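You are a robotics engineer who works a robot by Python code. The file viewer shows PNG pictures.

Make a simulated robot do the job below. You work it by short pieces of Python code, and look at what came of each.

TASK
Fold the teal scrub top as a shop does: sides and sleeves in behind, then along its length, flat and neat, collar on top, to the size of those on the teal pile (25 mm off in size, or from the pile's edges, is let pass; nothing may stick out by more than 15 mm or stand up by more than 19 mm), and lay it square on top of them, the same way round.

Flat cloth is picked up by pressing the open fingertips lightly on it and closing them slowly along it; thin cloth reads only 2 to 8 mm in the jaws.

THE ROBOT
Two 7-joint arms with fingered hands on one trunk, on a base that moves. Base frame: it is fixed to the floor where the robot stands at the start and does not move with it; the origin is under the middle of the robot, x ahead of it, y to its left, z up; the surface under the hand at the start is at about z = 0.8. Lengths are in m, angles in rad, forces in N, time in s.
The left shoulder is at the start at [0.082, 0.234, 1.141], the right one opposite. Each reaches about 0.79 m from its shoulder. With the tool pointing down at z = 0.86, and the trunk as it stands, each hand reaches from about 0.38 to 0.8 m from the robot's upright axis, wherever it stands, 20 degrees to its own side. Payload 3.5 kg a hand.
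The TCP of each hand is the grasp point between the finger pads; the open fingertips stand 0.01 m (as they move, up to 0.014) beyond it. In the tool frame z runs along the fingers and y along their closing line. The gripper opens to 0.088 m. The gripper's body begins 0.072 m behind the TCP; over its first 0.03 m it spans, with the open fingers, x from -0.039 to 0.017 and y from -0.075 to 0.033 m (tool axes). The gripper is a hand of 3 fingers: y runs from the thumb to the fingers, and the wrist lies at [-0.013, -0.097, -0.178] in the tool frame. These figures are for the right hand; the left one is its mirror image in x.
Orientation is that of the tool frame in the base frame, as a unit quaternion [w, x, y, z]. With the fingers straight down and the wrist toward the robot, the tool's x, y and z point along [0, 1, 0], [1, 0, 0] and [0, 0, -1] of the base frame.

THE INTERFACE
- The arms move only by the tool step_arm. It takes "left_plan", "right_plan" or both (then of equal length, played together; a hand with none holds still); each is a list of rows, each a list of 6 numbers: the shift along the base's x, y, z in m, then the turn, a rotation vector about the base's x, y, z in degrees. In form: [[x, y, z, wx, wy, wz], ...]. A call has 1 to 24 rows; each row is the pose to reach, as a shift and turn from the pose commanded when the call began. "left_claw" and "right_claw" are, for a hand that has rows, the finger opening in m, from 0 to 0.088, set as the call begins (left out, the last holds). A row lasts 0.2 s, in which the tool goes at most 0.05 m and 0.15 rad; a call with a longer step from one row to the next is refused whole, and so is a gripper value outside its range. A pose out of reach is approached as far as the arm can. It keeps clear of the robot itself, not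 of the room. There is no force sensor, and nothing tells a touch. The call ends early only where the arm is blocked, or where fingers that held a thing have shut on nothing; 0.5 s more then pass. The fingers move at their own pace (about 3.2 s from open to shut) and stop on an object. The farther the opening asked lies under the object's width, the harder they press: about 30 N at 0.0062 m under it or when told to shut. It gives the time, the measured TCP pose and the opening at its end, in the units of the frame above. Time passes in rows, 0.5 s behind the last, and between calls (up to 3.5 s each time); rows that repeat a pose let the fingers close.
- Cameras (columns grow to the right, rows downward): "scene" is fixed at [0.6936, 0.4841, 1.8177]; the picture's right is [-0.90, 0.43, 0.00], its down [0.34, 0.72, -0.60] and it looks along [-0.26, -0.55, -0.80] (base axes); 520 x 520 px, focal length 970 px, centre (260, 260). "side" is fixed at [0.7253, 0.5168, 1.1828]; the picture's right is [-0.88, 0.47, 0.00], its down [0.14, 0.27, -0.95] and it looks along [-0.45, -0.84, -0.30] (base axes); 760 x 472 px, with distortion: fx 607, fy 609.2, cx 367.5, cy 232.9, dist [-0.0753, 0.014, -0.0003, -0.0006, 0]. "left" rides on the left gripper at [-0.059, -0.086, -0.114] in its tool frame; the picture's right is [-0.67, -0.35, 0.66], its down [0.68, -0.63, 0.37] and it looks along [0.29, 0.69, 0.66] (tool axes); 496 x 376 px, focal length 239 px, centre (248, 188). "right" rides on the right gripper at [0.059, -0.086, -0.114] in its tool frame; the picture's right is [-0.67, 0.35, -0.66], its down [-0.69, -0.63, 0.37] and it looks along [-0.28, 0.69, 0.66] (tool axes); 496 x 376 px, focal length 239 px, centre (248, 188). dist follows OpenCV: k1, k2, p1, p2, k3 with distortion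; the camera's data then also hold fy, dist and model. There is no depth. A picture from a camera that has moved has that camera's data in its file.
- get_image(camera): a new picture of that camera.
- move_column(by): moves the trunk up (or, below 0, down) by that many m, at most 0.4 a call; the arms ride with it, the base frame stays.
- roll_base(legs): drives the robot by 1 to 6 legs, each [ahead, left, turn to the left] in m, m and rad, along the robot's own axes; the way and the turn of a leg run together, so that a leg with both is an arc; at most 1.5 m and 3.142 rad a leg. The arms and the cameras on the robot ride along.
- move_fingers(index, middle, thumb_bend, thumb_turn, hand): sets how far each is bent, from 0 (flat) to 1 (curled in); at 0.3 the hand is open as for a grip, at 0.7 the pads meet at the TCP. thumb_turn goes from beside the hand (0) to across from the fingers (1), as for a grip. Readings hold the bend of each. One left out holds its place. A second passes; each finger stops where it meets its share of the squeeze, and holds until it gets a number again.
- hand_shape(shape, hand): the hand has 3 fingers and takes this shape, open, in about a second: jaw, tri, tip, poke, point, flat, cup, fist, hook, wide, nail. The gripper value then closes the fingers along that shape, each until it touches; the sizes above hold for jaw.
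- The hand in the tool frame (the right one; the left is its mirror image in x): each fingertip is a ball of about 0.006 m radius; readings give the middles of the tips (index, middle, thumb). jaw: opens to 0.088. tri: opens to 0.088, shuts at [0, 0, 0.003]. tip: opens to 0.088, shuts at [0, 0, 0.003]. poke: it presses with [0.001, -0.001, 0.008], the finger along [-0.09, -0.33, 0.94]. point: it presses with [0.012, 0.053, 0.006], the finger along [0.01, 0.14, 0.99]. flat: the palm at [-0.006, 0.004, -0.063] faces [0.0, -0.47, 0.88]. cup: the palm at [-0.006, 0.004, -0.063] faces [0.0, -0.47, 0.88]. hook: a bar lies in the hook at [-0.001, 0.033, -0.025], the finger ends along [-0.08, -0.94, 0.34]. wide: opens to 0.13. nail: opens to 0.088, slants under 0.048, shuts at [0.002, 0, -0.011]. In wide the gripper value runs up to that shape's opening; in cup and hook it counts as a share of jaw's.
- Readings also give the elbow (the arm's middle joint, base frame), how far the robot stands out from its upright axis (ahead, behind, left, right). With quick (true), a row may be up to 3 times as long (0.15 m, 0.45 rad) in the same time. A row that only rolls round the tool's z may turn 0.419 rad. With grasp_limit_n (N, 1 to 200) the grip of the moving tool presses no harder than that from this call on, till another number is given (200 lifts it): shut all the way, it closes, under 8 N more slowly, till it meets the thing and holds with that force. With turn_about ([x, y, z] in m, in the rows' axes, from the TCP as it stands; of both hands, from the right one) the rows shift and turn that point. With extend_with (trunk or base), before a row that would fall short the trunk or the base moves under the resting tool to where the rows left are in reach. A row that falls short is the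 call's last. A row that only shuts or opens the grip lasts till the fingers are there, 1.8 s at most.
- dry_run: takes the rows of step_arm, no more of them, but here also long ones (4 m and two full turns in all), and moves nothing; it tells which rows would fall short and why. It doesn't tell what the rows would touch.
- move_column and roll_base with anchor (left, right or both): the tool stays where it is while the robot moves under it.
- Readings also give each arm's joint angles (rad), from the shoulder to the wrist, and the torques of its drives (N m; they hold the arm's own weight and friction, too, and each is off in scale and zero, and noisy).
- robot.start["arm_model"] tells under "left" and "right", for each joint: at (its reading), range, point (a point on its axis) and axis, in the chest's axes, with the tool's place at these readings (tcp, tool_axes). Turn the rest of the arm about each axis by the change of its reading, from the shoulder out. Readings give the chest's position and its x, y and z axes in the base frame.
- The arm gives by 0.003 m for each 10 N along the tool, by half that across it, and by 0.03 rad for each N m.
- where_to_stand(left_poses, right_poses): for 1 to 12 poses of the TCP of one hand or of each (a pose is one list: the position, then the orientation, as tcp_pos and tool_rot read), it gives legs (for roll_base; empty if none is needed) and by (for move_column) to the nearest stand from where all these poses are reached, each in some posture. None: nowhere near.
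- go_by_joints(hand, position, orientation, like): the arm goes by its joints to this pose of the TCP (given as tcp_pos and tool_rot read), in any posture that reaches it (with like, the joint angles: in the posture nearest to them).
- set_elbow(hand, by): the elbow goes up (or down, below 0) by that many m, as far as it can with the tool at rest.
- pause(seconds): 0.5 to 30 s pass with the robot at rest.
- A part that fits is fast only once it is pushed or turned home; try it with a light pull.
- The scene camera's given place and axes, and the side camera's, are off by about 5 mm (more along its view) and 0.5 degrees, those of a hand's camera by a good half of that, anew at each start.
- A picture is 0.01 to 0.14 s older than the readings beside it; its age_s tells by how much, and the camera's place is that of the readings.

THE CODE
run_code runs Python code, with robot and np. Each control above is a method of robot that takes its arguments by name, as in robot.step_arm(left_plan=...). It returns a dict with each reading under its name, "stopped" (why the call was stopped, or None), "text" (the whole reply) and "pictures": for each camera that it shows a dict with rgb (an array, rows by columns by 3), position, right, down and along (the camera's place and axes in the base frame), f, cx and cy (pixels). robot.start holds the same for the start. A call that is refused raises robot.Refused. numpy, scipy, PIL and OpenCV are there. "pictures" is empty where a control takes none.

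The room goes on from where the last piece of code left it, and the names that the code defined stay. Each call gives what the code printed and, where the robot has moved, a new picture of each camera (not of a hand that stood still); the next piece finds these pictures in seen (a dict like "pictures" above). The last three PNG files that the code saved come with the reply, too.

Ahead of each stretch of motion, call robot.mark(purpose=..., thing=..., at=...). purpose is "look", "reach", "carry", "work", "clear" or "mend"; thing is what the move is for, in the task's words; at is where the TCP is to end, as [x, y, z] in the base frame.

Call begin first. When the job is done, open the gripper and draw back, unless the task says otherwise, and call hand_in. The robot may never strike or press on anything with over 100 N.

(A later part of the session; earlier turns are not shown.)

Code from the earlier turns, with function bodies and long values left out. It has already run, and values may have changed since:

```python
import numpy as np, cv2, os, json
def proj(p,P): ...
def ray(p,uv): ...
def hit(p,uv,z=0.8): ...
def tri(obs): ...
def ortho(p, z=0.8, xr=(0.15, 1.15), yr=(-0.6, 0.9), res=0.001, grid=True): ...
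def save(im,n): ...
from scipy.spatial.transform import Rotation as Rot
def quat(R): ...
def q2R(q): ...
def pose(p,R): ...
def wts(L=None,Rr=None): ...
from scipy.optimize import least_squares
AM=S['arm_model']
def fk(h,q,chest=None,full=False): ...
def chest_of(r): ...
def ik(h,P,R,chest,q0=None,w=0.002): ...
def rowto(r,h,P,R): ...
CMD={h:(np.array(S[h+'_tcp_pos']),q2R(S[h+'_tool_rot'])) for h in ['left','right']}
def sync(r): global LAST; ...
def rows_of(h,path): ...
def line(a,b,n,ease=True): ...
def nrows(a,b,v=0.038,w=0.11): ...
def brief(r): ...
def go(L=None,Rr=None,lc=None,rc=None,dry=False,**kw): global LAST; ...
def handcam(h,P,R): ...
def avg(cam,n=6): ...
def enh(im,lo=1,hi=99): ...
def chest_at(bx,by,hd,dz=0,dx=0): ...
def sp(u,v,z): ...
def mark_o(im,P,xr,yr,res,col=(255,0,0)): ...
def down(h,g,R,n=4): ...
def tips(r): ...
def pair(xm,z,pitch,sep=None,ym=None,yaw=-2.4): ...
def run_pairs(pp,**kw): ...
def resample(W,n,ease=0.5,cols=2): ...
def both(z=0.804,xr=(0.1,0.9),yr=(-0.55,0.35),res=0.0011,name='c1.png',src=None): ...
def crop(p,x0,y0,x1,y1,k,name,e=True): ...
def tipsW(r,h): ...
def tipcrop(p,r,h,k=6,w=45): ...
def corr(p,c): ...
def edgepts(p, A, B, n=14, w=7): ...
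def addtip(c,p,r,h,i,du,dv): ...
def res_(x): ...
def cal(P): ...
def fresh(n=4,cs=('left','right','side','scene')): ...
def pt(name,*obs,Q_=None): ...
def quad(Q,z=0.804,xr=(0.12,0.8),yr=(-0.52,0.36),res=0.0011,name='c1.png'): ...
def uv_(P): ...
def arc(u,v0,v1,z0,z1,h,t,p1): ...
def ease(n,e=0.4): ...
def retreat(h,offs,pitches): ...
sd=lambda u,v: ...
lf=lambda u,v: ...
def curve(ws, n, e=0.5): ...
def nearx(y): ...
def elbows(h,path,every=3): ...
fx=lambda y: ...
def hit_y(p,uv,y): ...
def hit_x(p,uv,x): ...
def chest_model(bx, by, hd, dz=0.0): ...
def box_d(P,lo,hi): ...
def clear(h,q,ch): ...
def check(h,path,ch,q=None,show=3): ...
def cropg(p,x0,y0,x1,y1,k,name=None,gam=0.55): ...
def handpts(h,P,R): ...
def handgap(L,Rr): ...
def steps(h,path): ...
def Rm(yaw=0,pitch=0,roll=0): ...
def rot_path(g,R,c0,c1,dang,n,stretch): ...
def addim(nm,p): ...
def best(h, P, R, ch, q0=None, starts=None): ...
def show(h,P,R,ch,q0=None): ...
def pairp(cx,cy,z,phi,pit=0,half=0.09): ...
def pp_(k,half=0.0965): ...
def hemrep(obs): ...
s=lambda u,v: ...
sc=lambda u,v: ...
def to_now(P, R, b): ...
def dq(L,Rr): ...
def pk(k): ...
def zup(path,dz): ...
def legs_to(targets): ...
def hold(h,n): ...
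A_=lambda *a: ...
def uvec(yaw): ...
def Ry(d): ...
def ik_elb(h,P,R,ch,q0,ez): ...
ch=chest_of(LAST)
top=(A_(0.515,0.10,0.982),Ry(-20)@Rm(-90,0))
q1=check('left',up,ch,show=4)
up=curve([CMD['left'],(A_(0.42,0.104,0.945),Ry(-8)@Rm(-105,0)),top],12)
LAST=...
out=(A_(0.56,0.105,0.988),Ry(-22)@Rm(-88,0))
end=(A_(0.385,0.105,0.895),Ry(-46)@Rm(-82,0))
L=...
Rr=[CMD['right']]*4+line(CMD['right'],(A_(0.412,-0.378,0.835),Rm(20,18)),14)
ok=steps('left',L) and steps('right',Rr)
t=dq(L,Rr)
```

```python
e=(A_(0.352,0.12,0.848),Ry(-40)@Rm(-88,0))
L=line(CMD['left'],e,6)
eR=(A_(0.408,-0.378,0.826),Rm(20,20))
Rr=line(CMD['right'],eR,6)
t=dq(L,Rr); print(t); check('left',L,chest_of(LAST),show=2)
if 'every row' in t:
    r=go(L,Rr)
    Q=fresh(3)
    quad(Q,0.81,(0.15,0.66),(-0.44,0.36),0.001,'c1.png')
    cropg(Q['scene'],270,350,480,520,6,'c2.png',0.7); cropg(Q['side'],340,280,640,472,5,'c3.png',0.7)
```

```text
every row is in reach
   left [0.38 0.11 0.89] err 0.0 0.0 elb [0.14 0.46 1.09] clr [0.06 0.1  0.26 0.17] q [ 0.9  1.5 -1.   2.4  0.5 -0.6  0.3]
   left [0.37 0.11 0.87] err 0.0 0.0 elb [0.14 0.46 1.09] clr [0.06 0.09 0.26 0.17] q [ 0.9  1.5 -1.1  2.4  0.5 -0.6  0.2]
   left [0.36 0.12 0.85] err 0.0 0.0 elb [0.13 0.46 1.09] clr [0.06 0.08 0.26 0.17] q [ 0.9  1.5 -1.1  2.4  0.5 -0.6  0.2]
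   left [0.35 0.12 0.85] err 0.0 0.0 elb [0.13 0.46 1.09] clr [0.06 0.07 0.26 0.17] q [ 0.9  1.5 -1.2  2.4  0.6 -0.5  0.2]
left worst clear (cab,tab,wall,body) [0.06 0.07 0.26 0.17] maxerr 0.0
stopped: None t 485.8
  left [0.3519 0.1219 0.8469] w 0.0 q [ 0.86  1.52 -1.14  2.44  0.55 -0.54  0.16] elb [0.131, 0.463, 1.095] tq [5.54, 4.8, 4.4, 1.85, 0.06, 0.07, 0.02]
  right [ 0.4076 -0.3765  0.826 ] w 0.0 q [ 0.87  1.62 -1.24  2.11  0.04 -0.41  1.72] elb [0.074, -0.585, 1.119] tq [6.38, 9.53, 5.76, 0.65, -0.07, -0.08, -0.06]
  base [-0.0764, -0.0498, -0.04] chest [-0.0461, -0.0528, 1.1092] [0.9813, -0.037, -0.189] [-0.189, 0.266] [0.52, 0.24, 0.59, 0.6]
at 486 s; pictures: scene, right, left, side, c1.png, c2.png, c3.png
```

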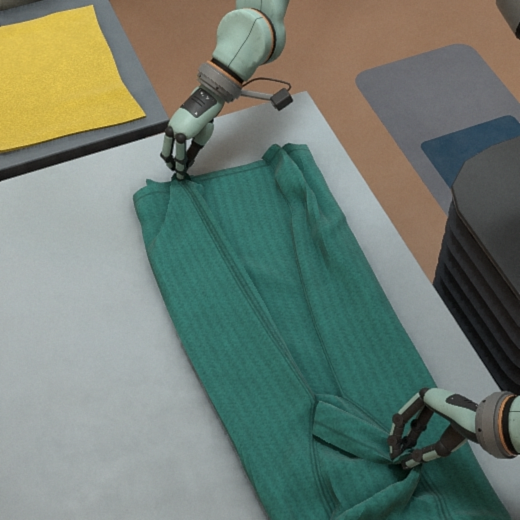

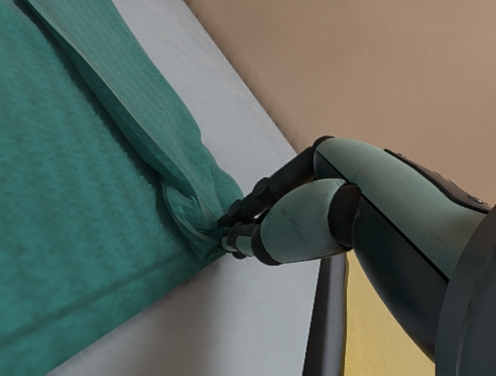

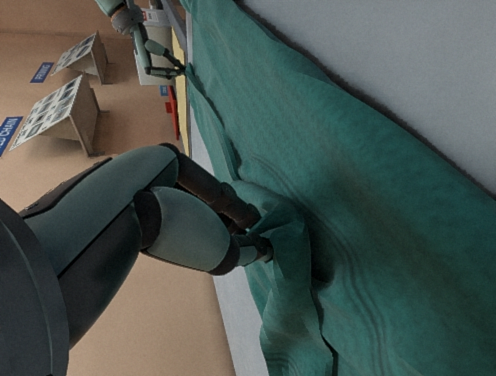

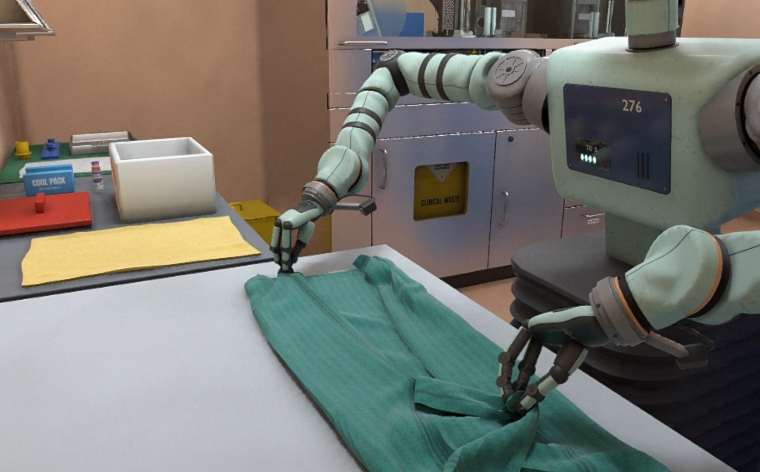

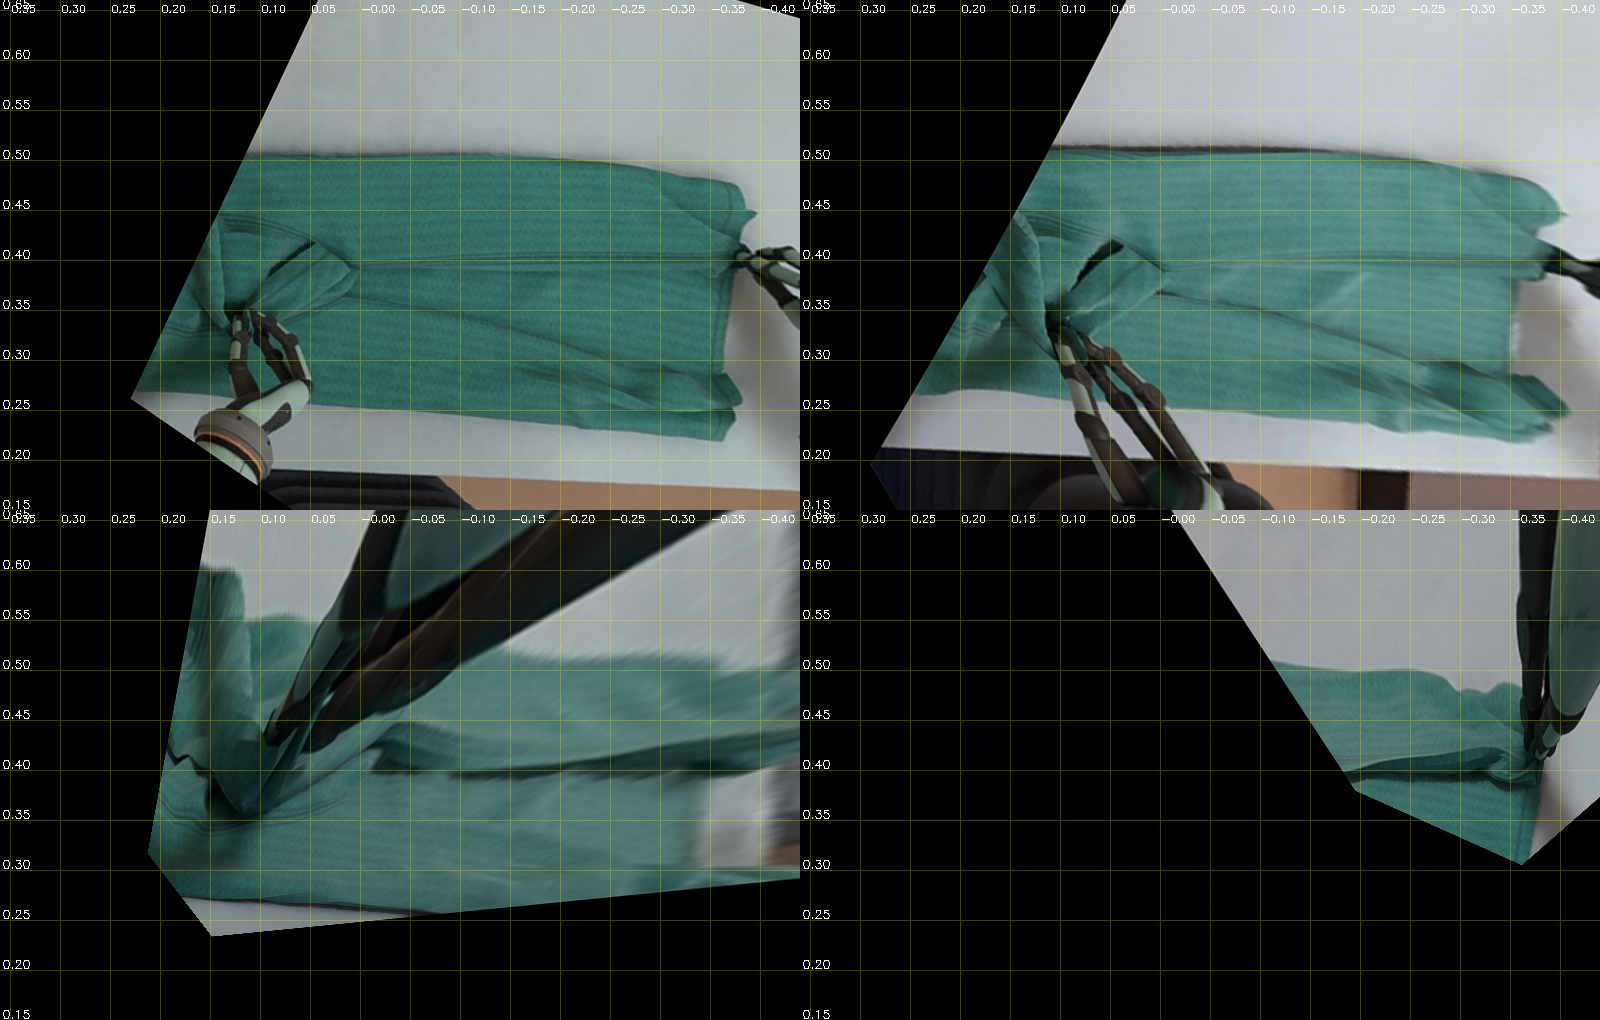

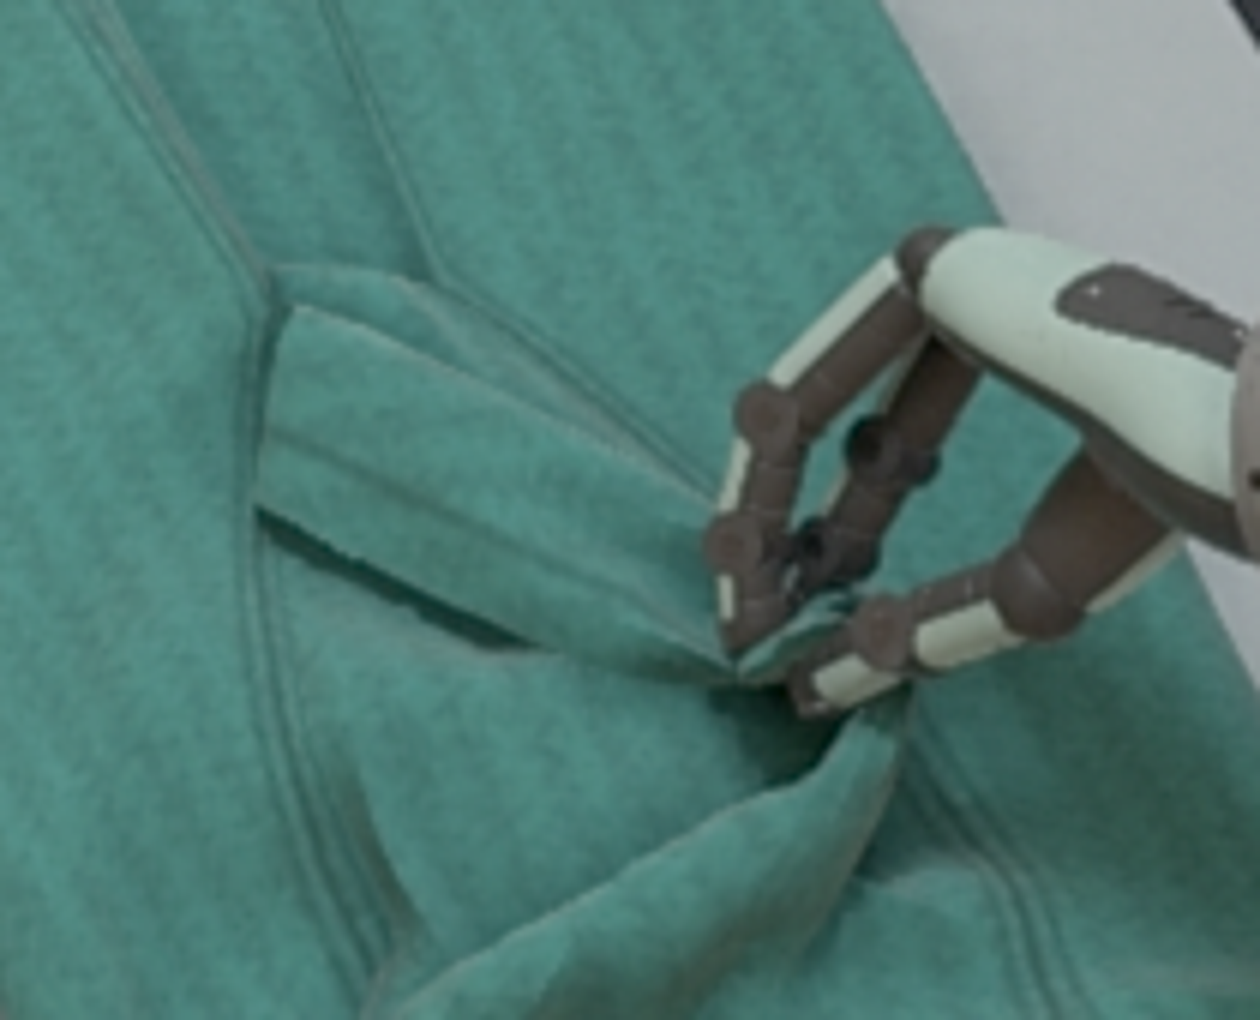

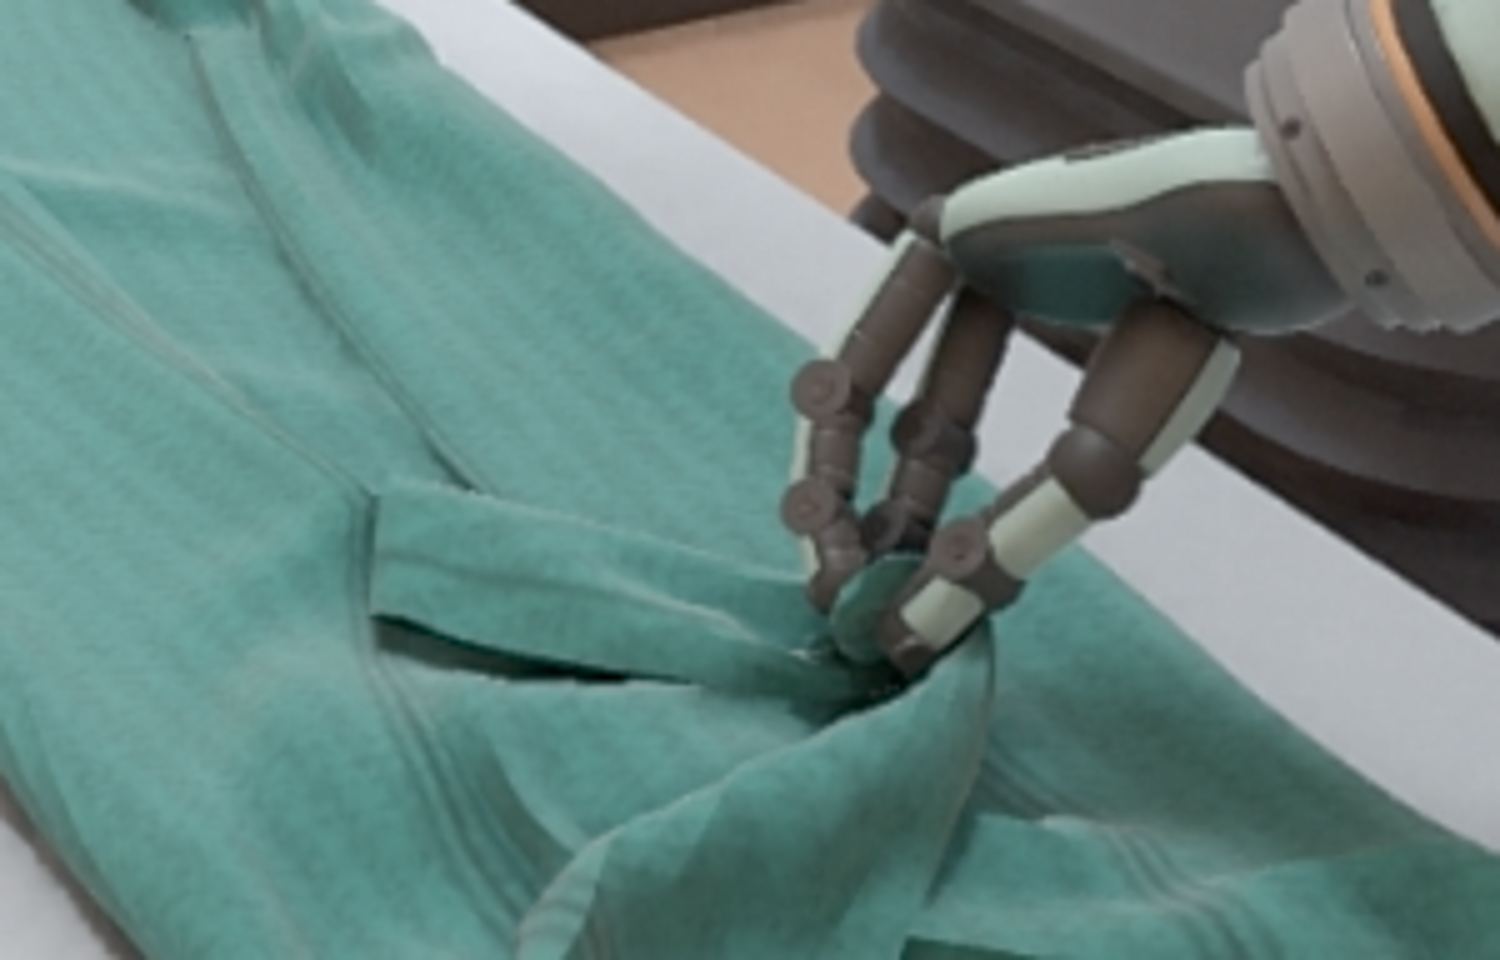

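```python
robot.mark(purpose='clear',thing='far side of the teal scrub top',at=[0.36,0.22,0.93])
L=line(CMD['left'],(A_(0.346,0.124,0.843),Ry(-34)@Rm(-88,0)),4,False)
L+=curve([L[-1],(A_(0.325,0.135,0.838),Ry(-22)@Rm(-88,0)),(A_(0.31,0.148,0.846),Ry(-12)@Rm(-88,0)),(A_(0.34,0.19,0.91),Ry(-4)@Rm(-86,3)),(A_(0.38,0.22,0.94),Rm(-82,5))],14)
Rr=line(CMD['right'],(A_(0.406,-0.380,0.829),Rm(20,18)),5,False)
Rr+=curve([Rr[-1],(A_(0.403,-0.383,0.86),Rm(22,15)),(A_(0.37,-0.38,0.885),Rm(30,5)),(A_(0.33,-0.37,0.885),Rm(35,0))],13)
ok=steps('left',L) and steps('right',Rr); t=dq(L,Rr); print(ok,t)
check('left',L,chest_of(LAST),show=4)
if ok and 'every row' in t:
    r=go(L,Rr,lc=0.06,rc=0.04)
    Q=fresh(4)
    quad(Q,0.812,(0.15,0.66),(-0.44,0.36),0.001,'c1.png')
    cropg(Q['left'],0,0,496,376,3,'c2.png',0.7); cropg(Q['side'],340,280,640,472,5,'c3.png',0.7)
```

```text
left 18 max step 0.027 0.074
right 18 max step 0.011 0.045
True every row is in reach
   left [0.35 0.12 0.85] err 0.0 0.0 elb [0.14 0.46 1.1 ] clr [0.06 0.07 0.26 0.17] q [ 0.9  1.5 -1.2  2.4  0.6 -0.5  0.1]
   left [0.34 0.13 0.84] err 0.0 0.0 elb [0.14 0.46 1.11] clr [0.07 0.08 0.26 0.17] q [ 1.   1.5 -1.3  2.4  0.8 -0.5  0. ]
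   left [0.32 0.14 0.84] err 0.0 0.0 elb [0.14 0.46 1.14] clr [0.08 0.09 0.26 0.17] q [ 1.2  1.6 -1.4  2.4  1.4 -0.5 -0.4]
   left [0.33 0.18 0.89] err 0.0 0.0 elb [0.12 0.46 1.17] clr [0.09 0.14 0.26 0.17] q [ 1.3  1.7 -1.3  2.2  2.3 -0.8 -0.9]
   left [0.37 0.21 0.94] err 0.0 0.0 elb [0.12 0.46 1.17] clr [0.09 0.18 0.26 0.17] q [ 1.3  1.7 -1.3  2.   2.7 -1.  -0.9]
   left [0.38 0.22 0.94] err 0.0 0.0 elb [0.13 0.46 1.17] clr [0.09 0.18 0.26 0.17] q [ 1.3  1.7 -1.3  1.9  2.7 -1.1 -0.9]
left worst clear (cab,tab,wall,body) [0.06 0.07 0.26 0.17] maxerr 0.0
stopped: None t 490.0
  left [0.3799 0.2217 0.9392] w 0.0579 q [ 1.44  1.7  -1.4   1.92  2.72 -1.07 -0.91] elb [0.125, 0.457, 1.181] tq [7.18, 3.64, 5.64, -1.26, 0.34, 0.15, -0.01]
  right [ 0.3296 -0.3688  0.8856] w 0.0405 q [ 1.75  1.85 -1.93  2.29  1.53 -0.52  0.35] elb [0.044, -0.578, 1.199] tq [5.26, 1.55, 5.48, -0.33, 0.06, 0.22, -0.08]
  base [-0.0764, -0.0498, -0.04] chest [-0.0463, -0.0525, 1.1096] [0.9814, -0.037, -0.1885] [-0.189, 0.266] [0.49, 0.24, 0.59, 0.6]
at 490 s; pictures: scene, right, left, side, c1.png, c2.png, c3.png
```

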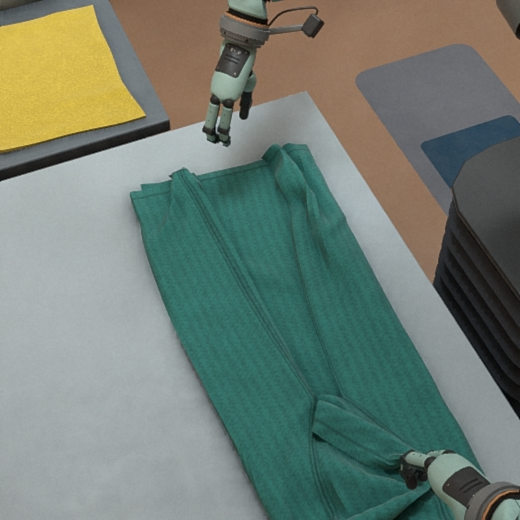

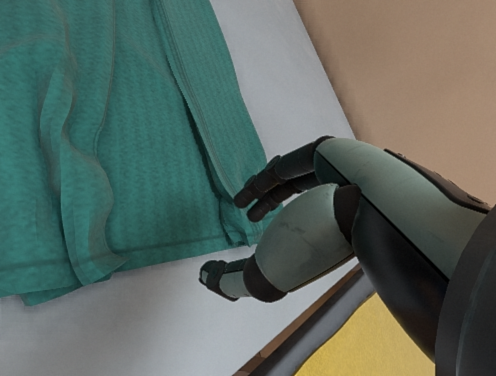

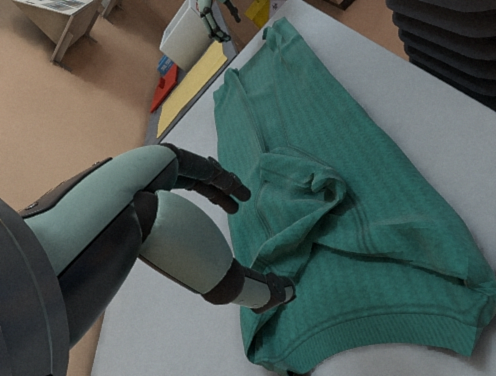

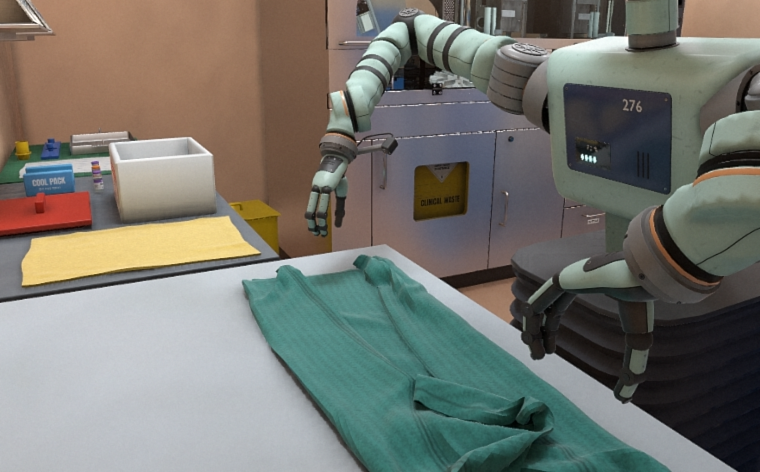

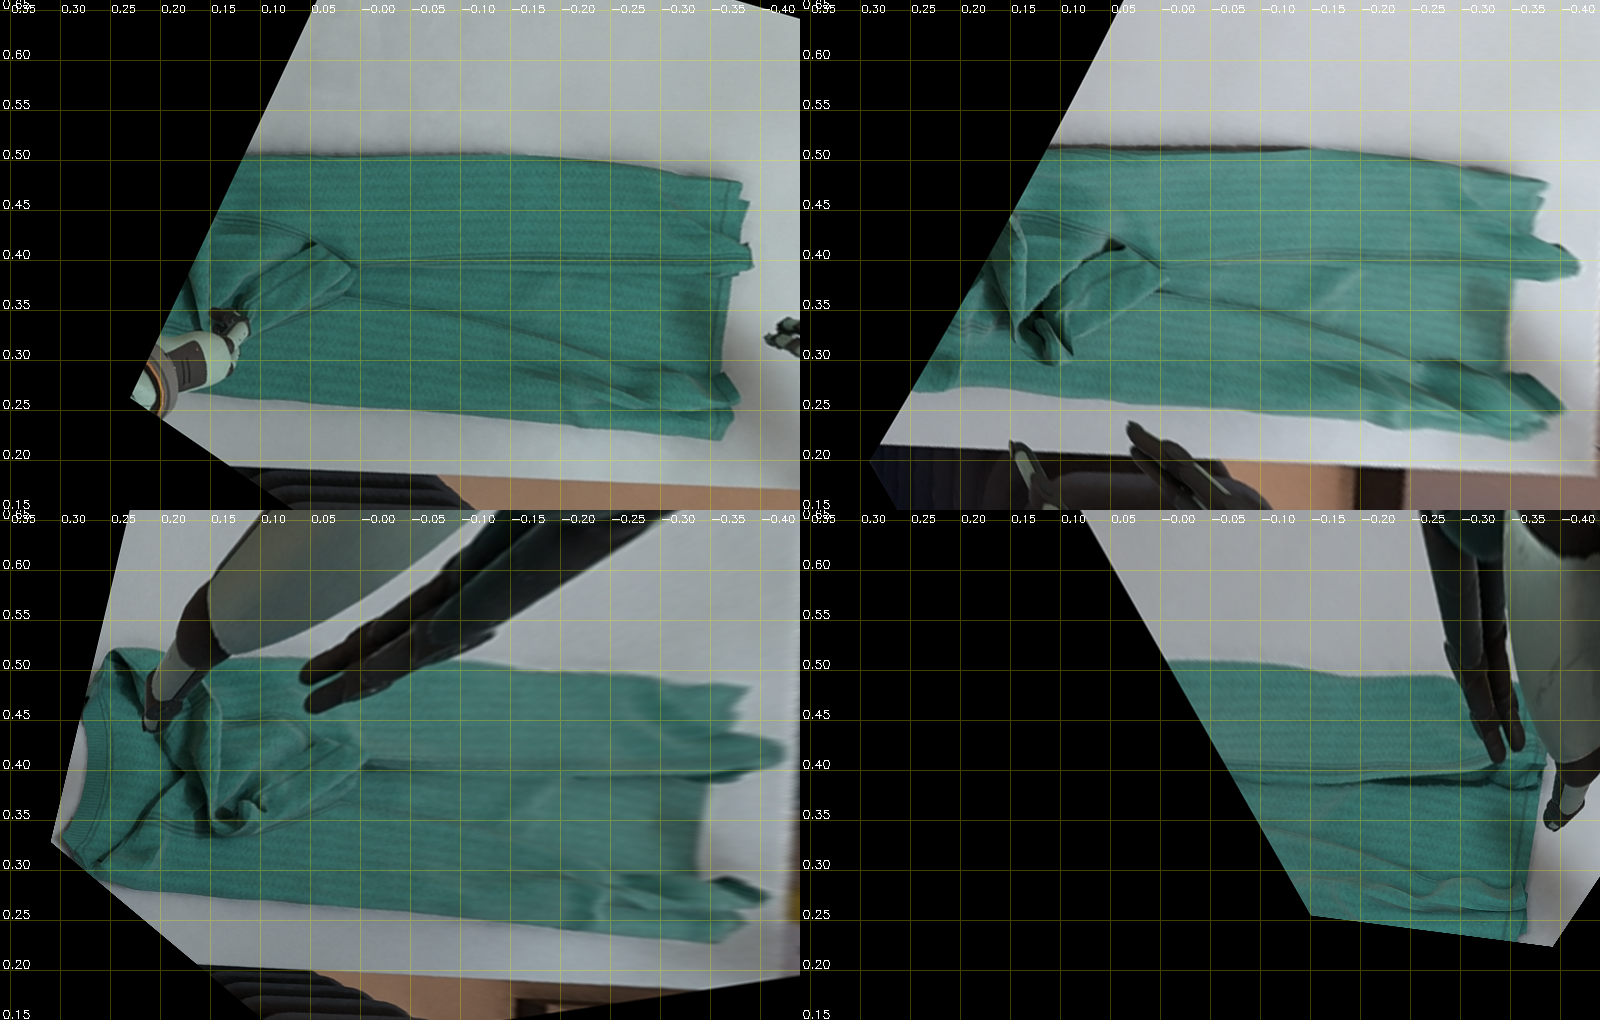

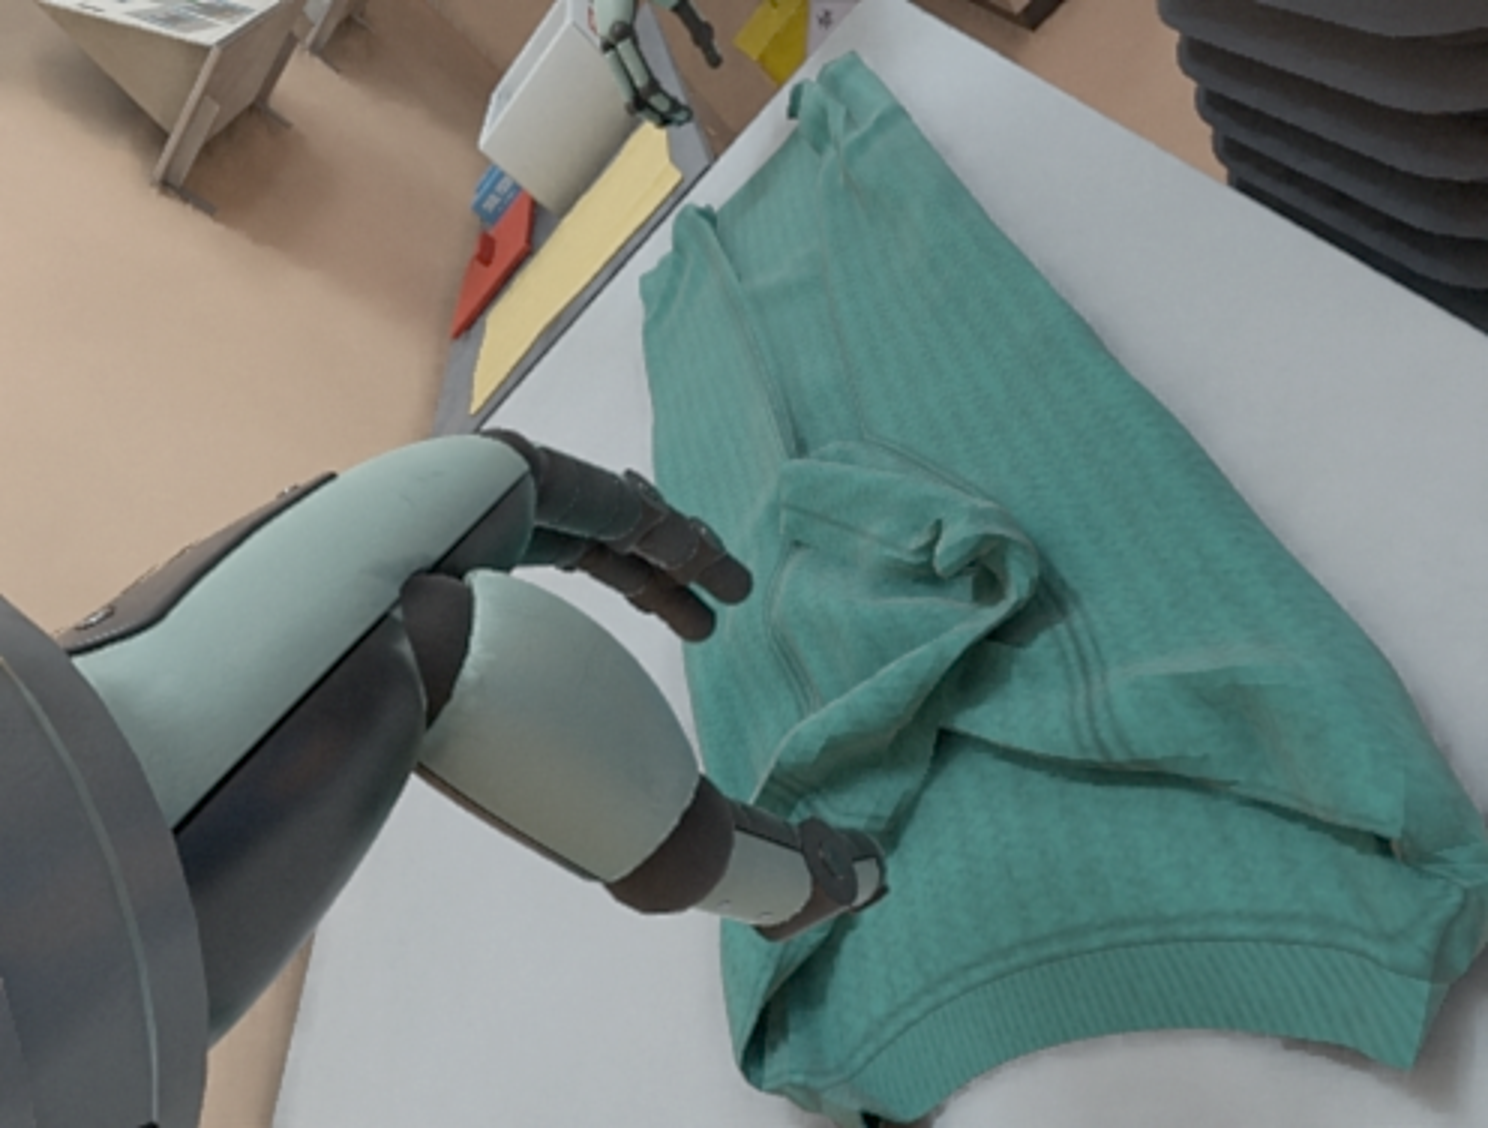

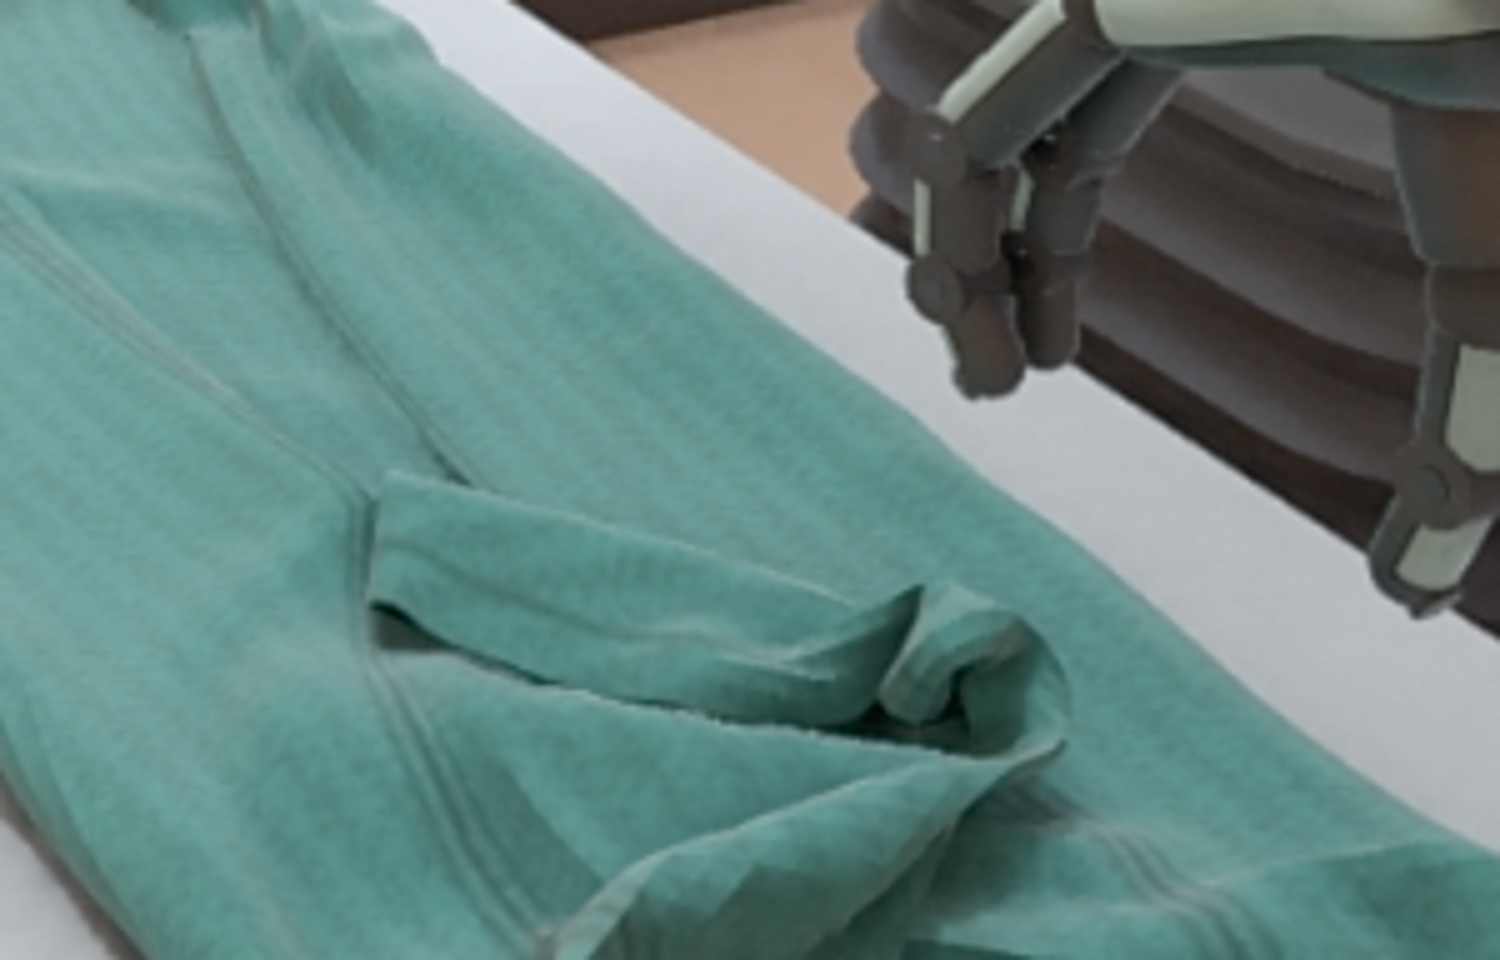

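```python
cropg(Q['left'],240,135,370,285,9,'c1.png',0.7)
cropg(Q['scene'],290,380,450,520,8,'c2.png',0.7)
cropg(Q['side'],400,365,570,472,9,'c3.png',0.7)
```

```text
at 490 s; pictures: c1.png, c2.png, c3.png
```

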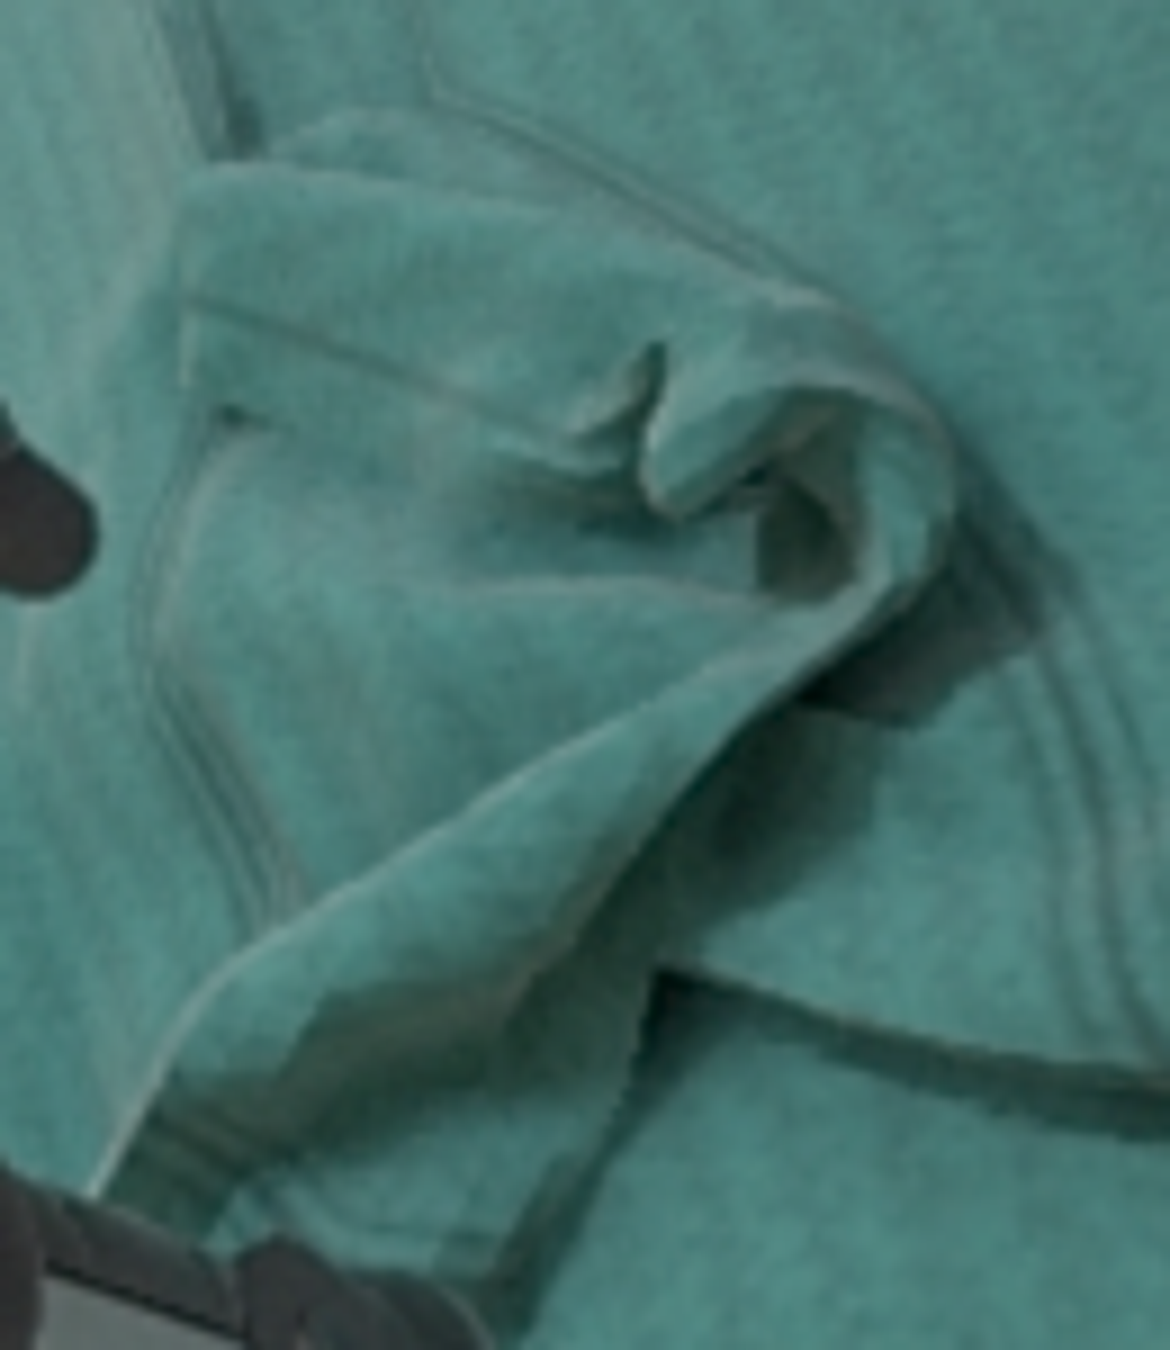

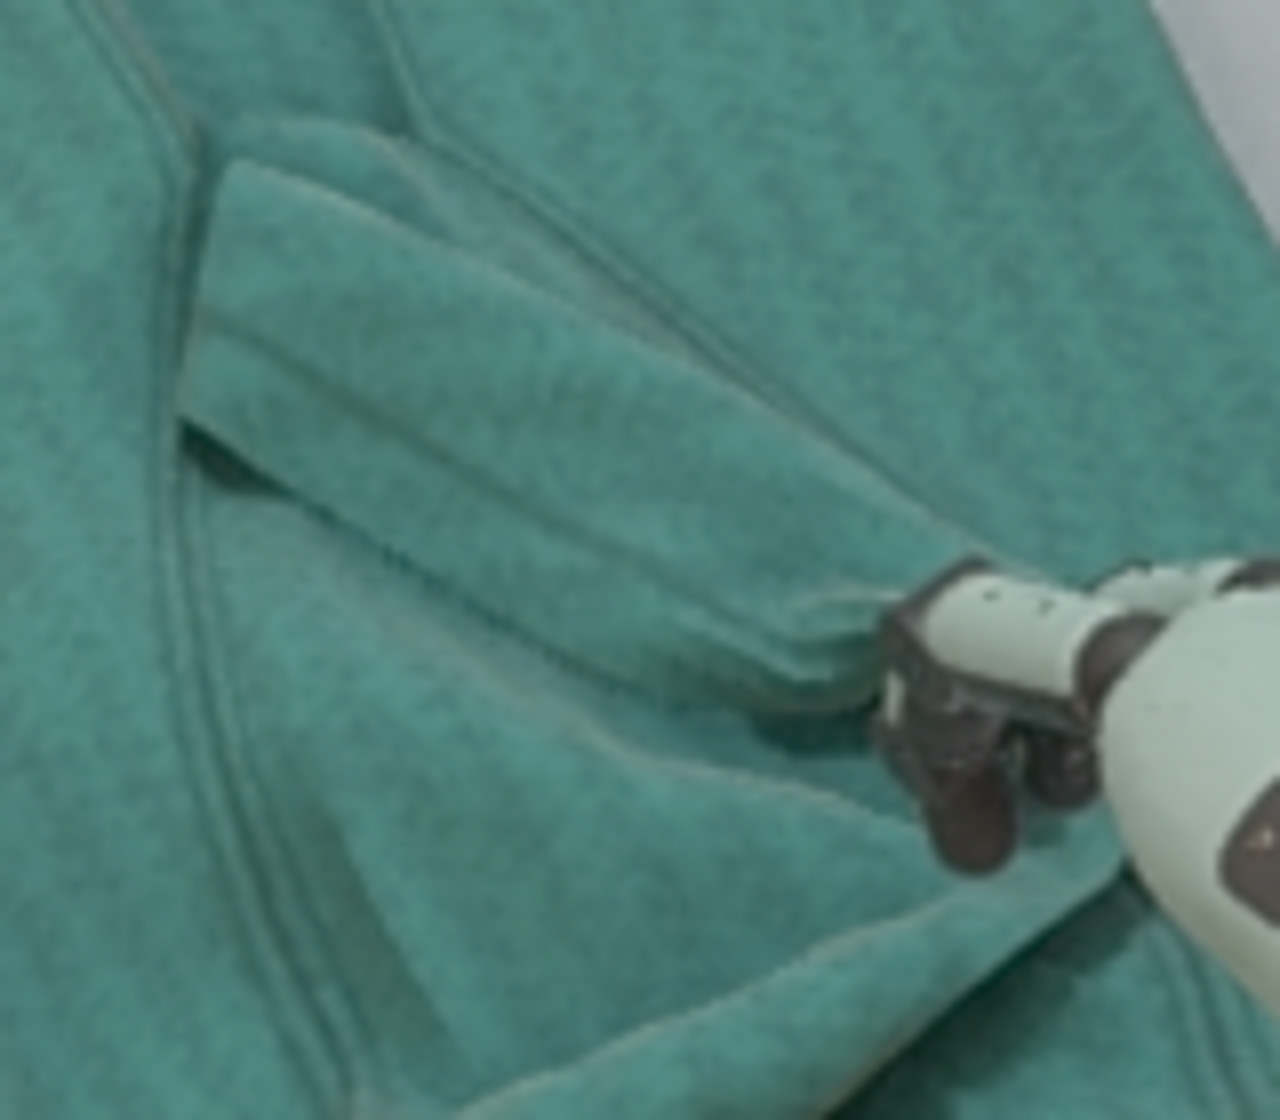

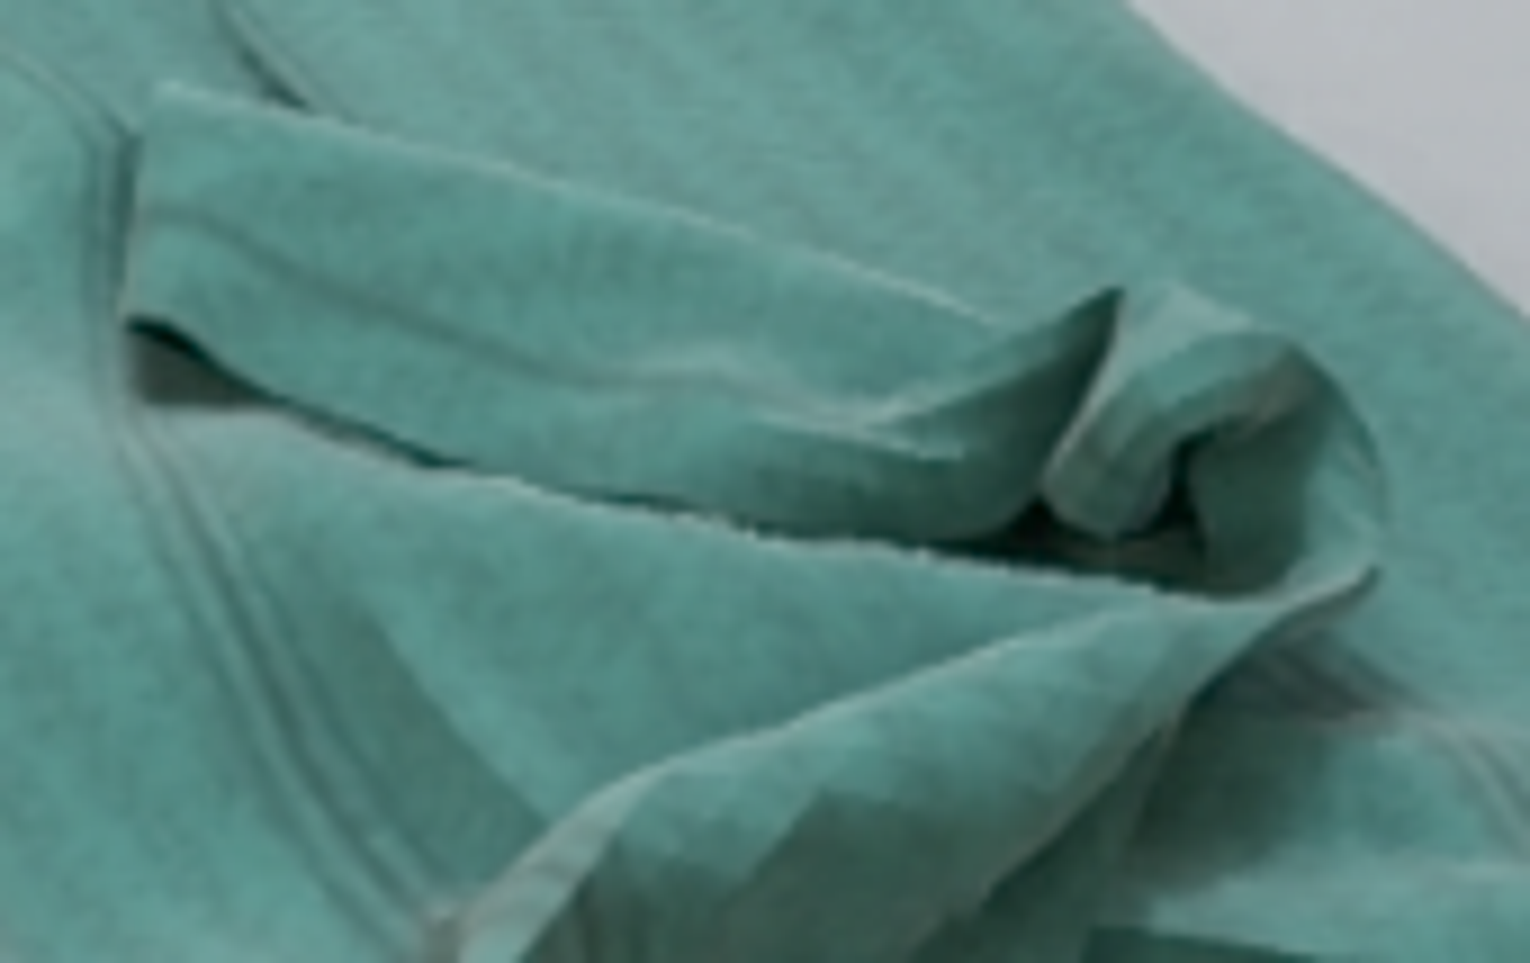

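```python
def Lp(x,y): return ('left',(240+x/9-.5,135+y/9-.5))
def Sp(x,y): return ('side',(400+x/9-.5,365+y/9-.5))
def Cp(x,y): return ('scene',(290+x/8-.5,380+y/8-.5))
pt('low corner',Lp(190,395),Sp(128,320),Cp(182,412))
pt('low corner s/c',Sp(128,320),Cp(182,412))
pt('rim start',Lp(195,175),Sp(160,85),Cp(235,162))
pt('notch',Lp(660,345),Sp(1120,287))
pt('tip low',Lp(675,515),Sp(1110,540))
pt('ros outer',Lp(920,570),Sp(1378,572))
pt('ros top',Lp(840,390),Sp(1290,345))
pt('top edge a',Lp(710,670),Sp(1030,635),Cp(850,935))
pt('top edge b',Lp(225,975),Sp(640,780))
pt('cuff mid',Lp(590,470),Sp(950,455),Cp(800,675))
pt('armhole',Lp(270,900),Sp(430,900),Cp(340,1080))
pt('fold base',Lp(655,975),Sp(1090,935))
for uv in [(1410,1068),(1480,860),(1400,850),(760,1085),(905,1120),(725,940)]:
    print(uv,np.round(hit(Q['left'],(uv[0]/3,uv[1]/3),0.81),3))
```

```text
low corner [0.4231 0.05   0.8245] [0.0027 0.0013 0.0037]
low corner s/c [0.4192 0.0448 0.819 ] [0.0013 0.0013]
rim start [0.4019 0.023  0.8361] [0.0024 0.0017 0.0038]
notch [0.3499 0.1329 0.8529] [0.0008 0.0008]
tip low [0.3616 0.144  0.8348] [0.0041 0.0041]
ros outer [0.3421 0.1661 0.8347] [0.0014 0.0014]
ros top [0.3372 0.1478 0.8483] [0.0009 0.0009]
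top edge a [0.3728 0.1524 0.8248] [0.0019 0.0032 0.0028]
top edge b [0.4375 0.1634 0.8424] [0.0014 0.0014]
cuff mid [0.367  0.1257 0.8351] [0.0022 0.0027 0.0031]
armhole [0.4436 0.1398 0.815 ] [0.0029 0.0021 0.0013]
fold base [0.3944 0.1821 0.8202] [0.0016 0.0016]
(1410, 1068) [0.334 0.299 0.81 ]
(1480, 860) [0.297 0.27  0.81 ]
(1400, 850) [0.308 0.263 0.81 ]
(760, 1085) [0.514 0.254 0.81 ]
(905, 1120) [0.46  0.277 0.81 ]
(725, 940) [0.519 0.204 0.81 ]
at 490 s; pictures: none, as the robot has not moved
```

```python
robot.mark(purpose='mend',thing='turned-up rims of the far sleeve of the teal scrub top',at=[0.40,0.215,0.83])
Ra=Rm(-88,-6)
s0=(A_(0.405,0.100,0.8315),Ra); s1=(A_(0.365,0.081,0.8315),Ra); s2=(A_(0.322,0.061,0.827),Ra)
L=curve([CMD['left'],(A_(0.405,0.115,0.875),Ra),s0],8)+line(s0,s1,4,False)+line(s1,s2,4,False)
L+=curve([s2,(A_(0.318,0.06,0.86),Ra),(A_(0.37,0.10,0.895),Rm(-86,0)),(A_(0.42,0.118,0.875),Rm(-84,6))],8)
ok=steps('left',L); t=dq(L,None); print(ok,t)
check('left',L,chest_of(LAST),show=0)
if ok and 'every row' in t:
    r=go(L,None,lc=0.03)
    Q=fresh(4)
    quad(Q,0.815,(0.22,0.58),(-0.10,0.34),0.0006,'c1.png')
    cropg(Q['left'],0,0,496,376,3,'c2.png',0.7); cropg(Q['side'],340,280,640,472,5,'c3.png',0.7)
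```

```text
left 24 max step 0.03 0.046
True every row is in reach
left worst clear (cab,tab,wall,body) [0.1  0.08 0.27 0.14] maxerr 0.0
stopped: None t 495.1
  left [0.4204 0.1193 0.8741] w 0.0282 q [ 1.42  1.34 -1.44  1.82  2.46 -0.85 -0.8 ] elb [0.213, 0.414, 1.134] tq [9.72, 4.33, 5.47, -0.2, 0.34, 0.18, 0.04]
  right [ 0.3301 -0.3689  0.8854] w 0.0405 q [ 1.75  1.85 -1.94  2.29  1.52 -0.52  0.35] elb [0.044, -0.578, 1.199] tq [5.39, 2.65, 5.61, 0.03, -0.03, 0.25, -0.04]
  base [-0.0764, -0.0498, -0.04] chest [-0.0457, -0.0528, 1.1101] [0.9814, -0.0369, -0.1886] [-0.189, 0.266] [0.54, 0.24, 0.55, 0.6]
at 495 s; pictures: scene, left, side, c1.png, c2.png, c3.png
```

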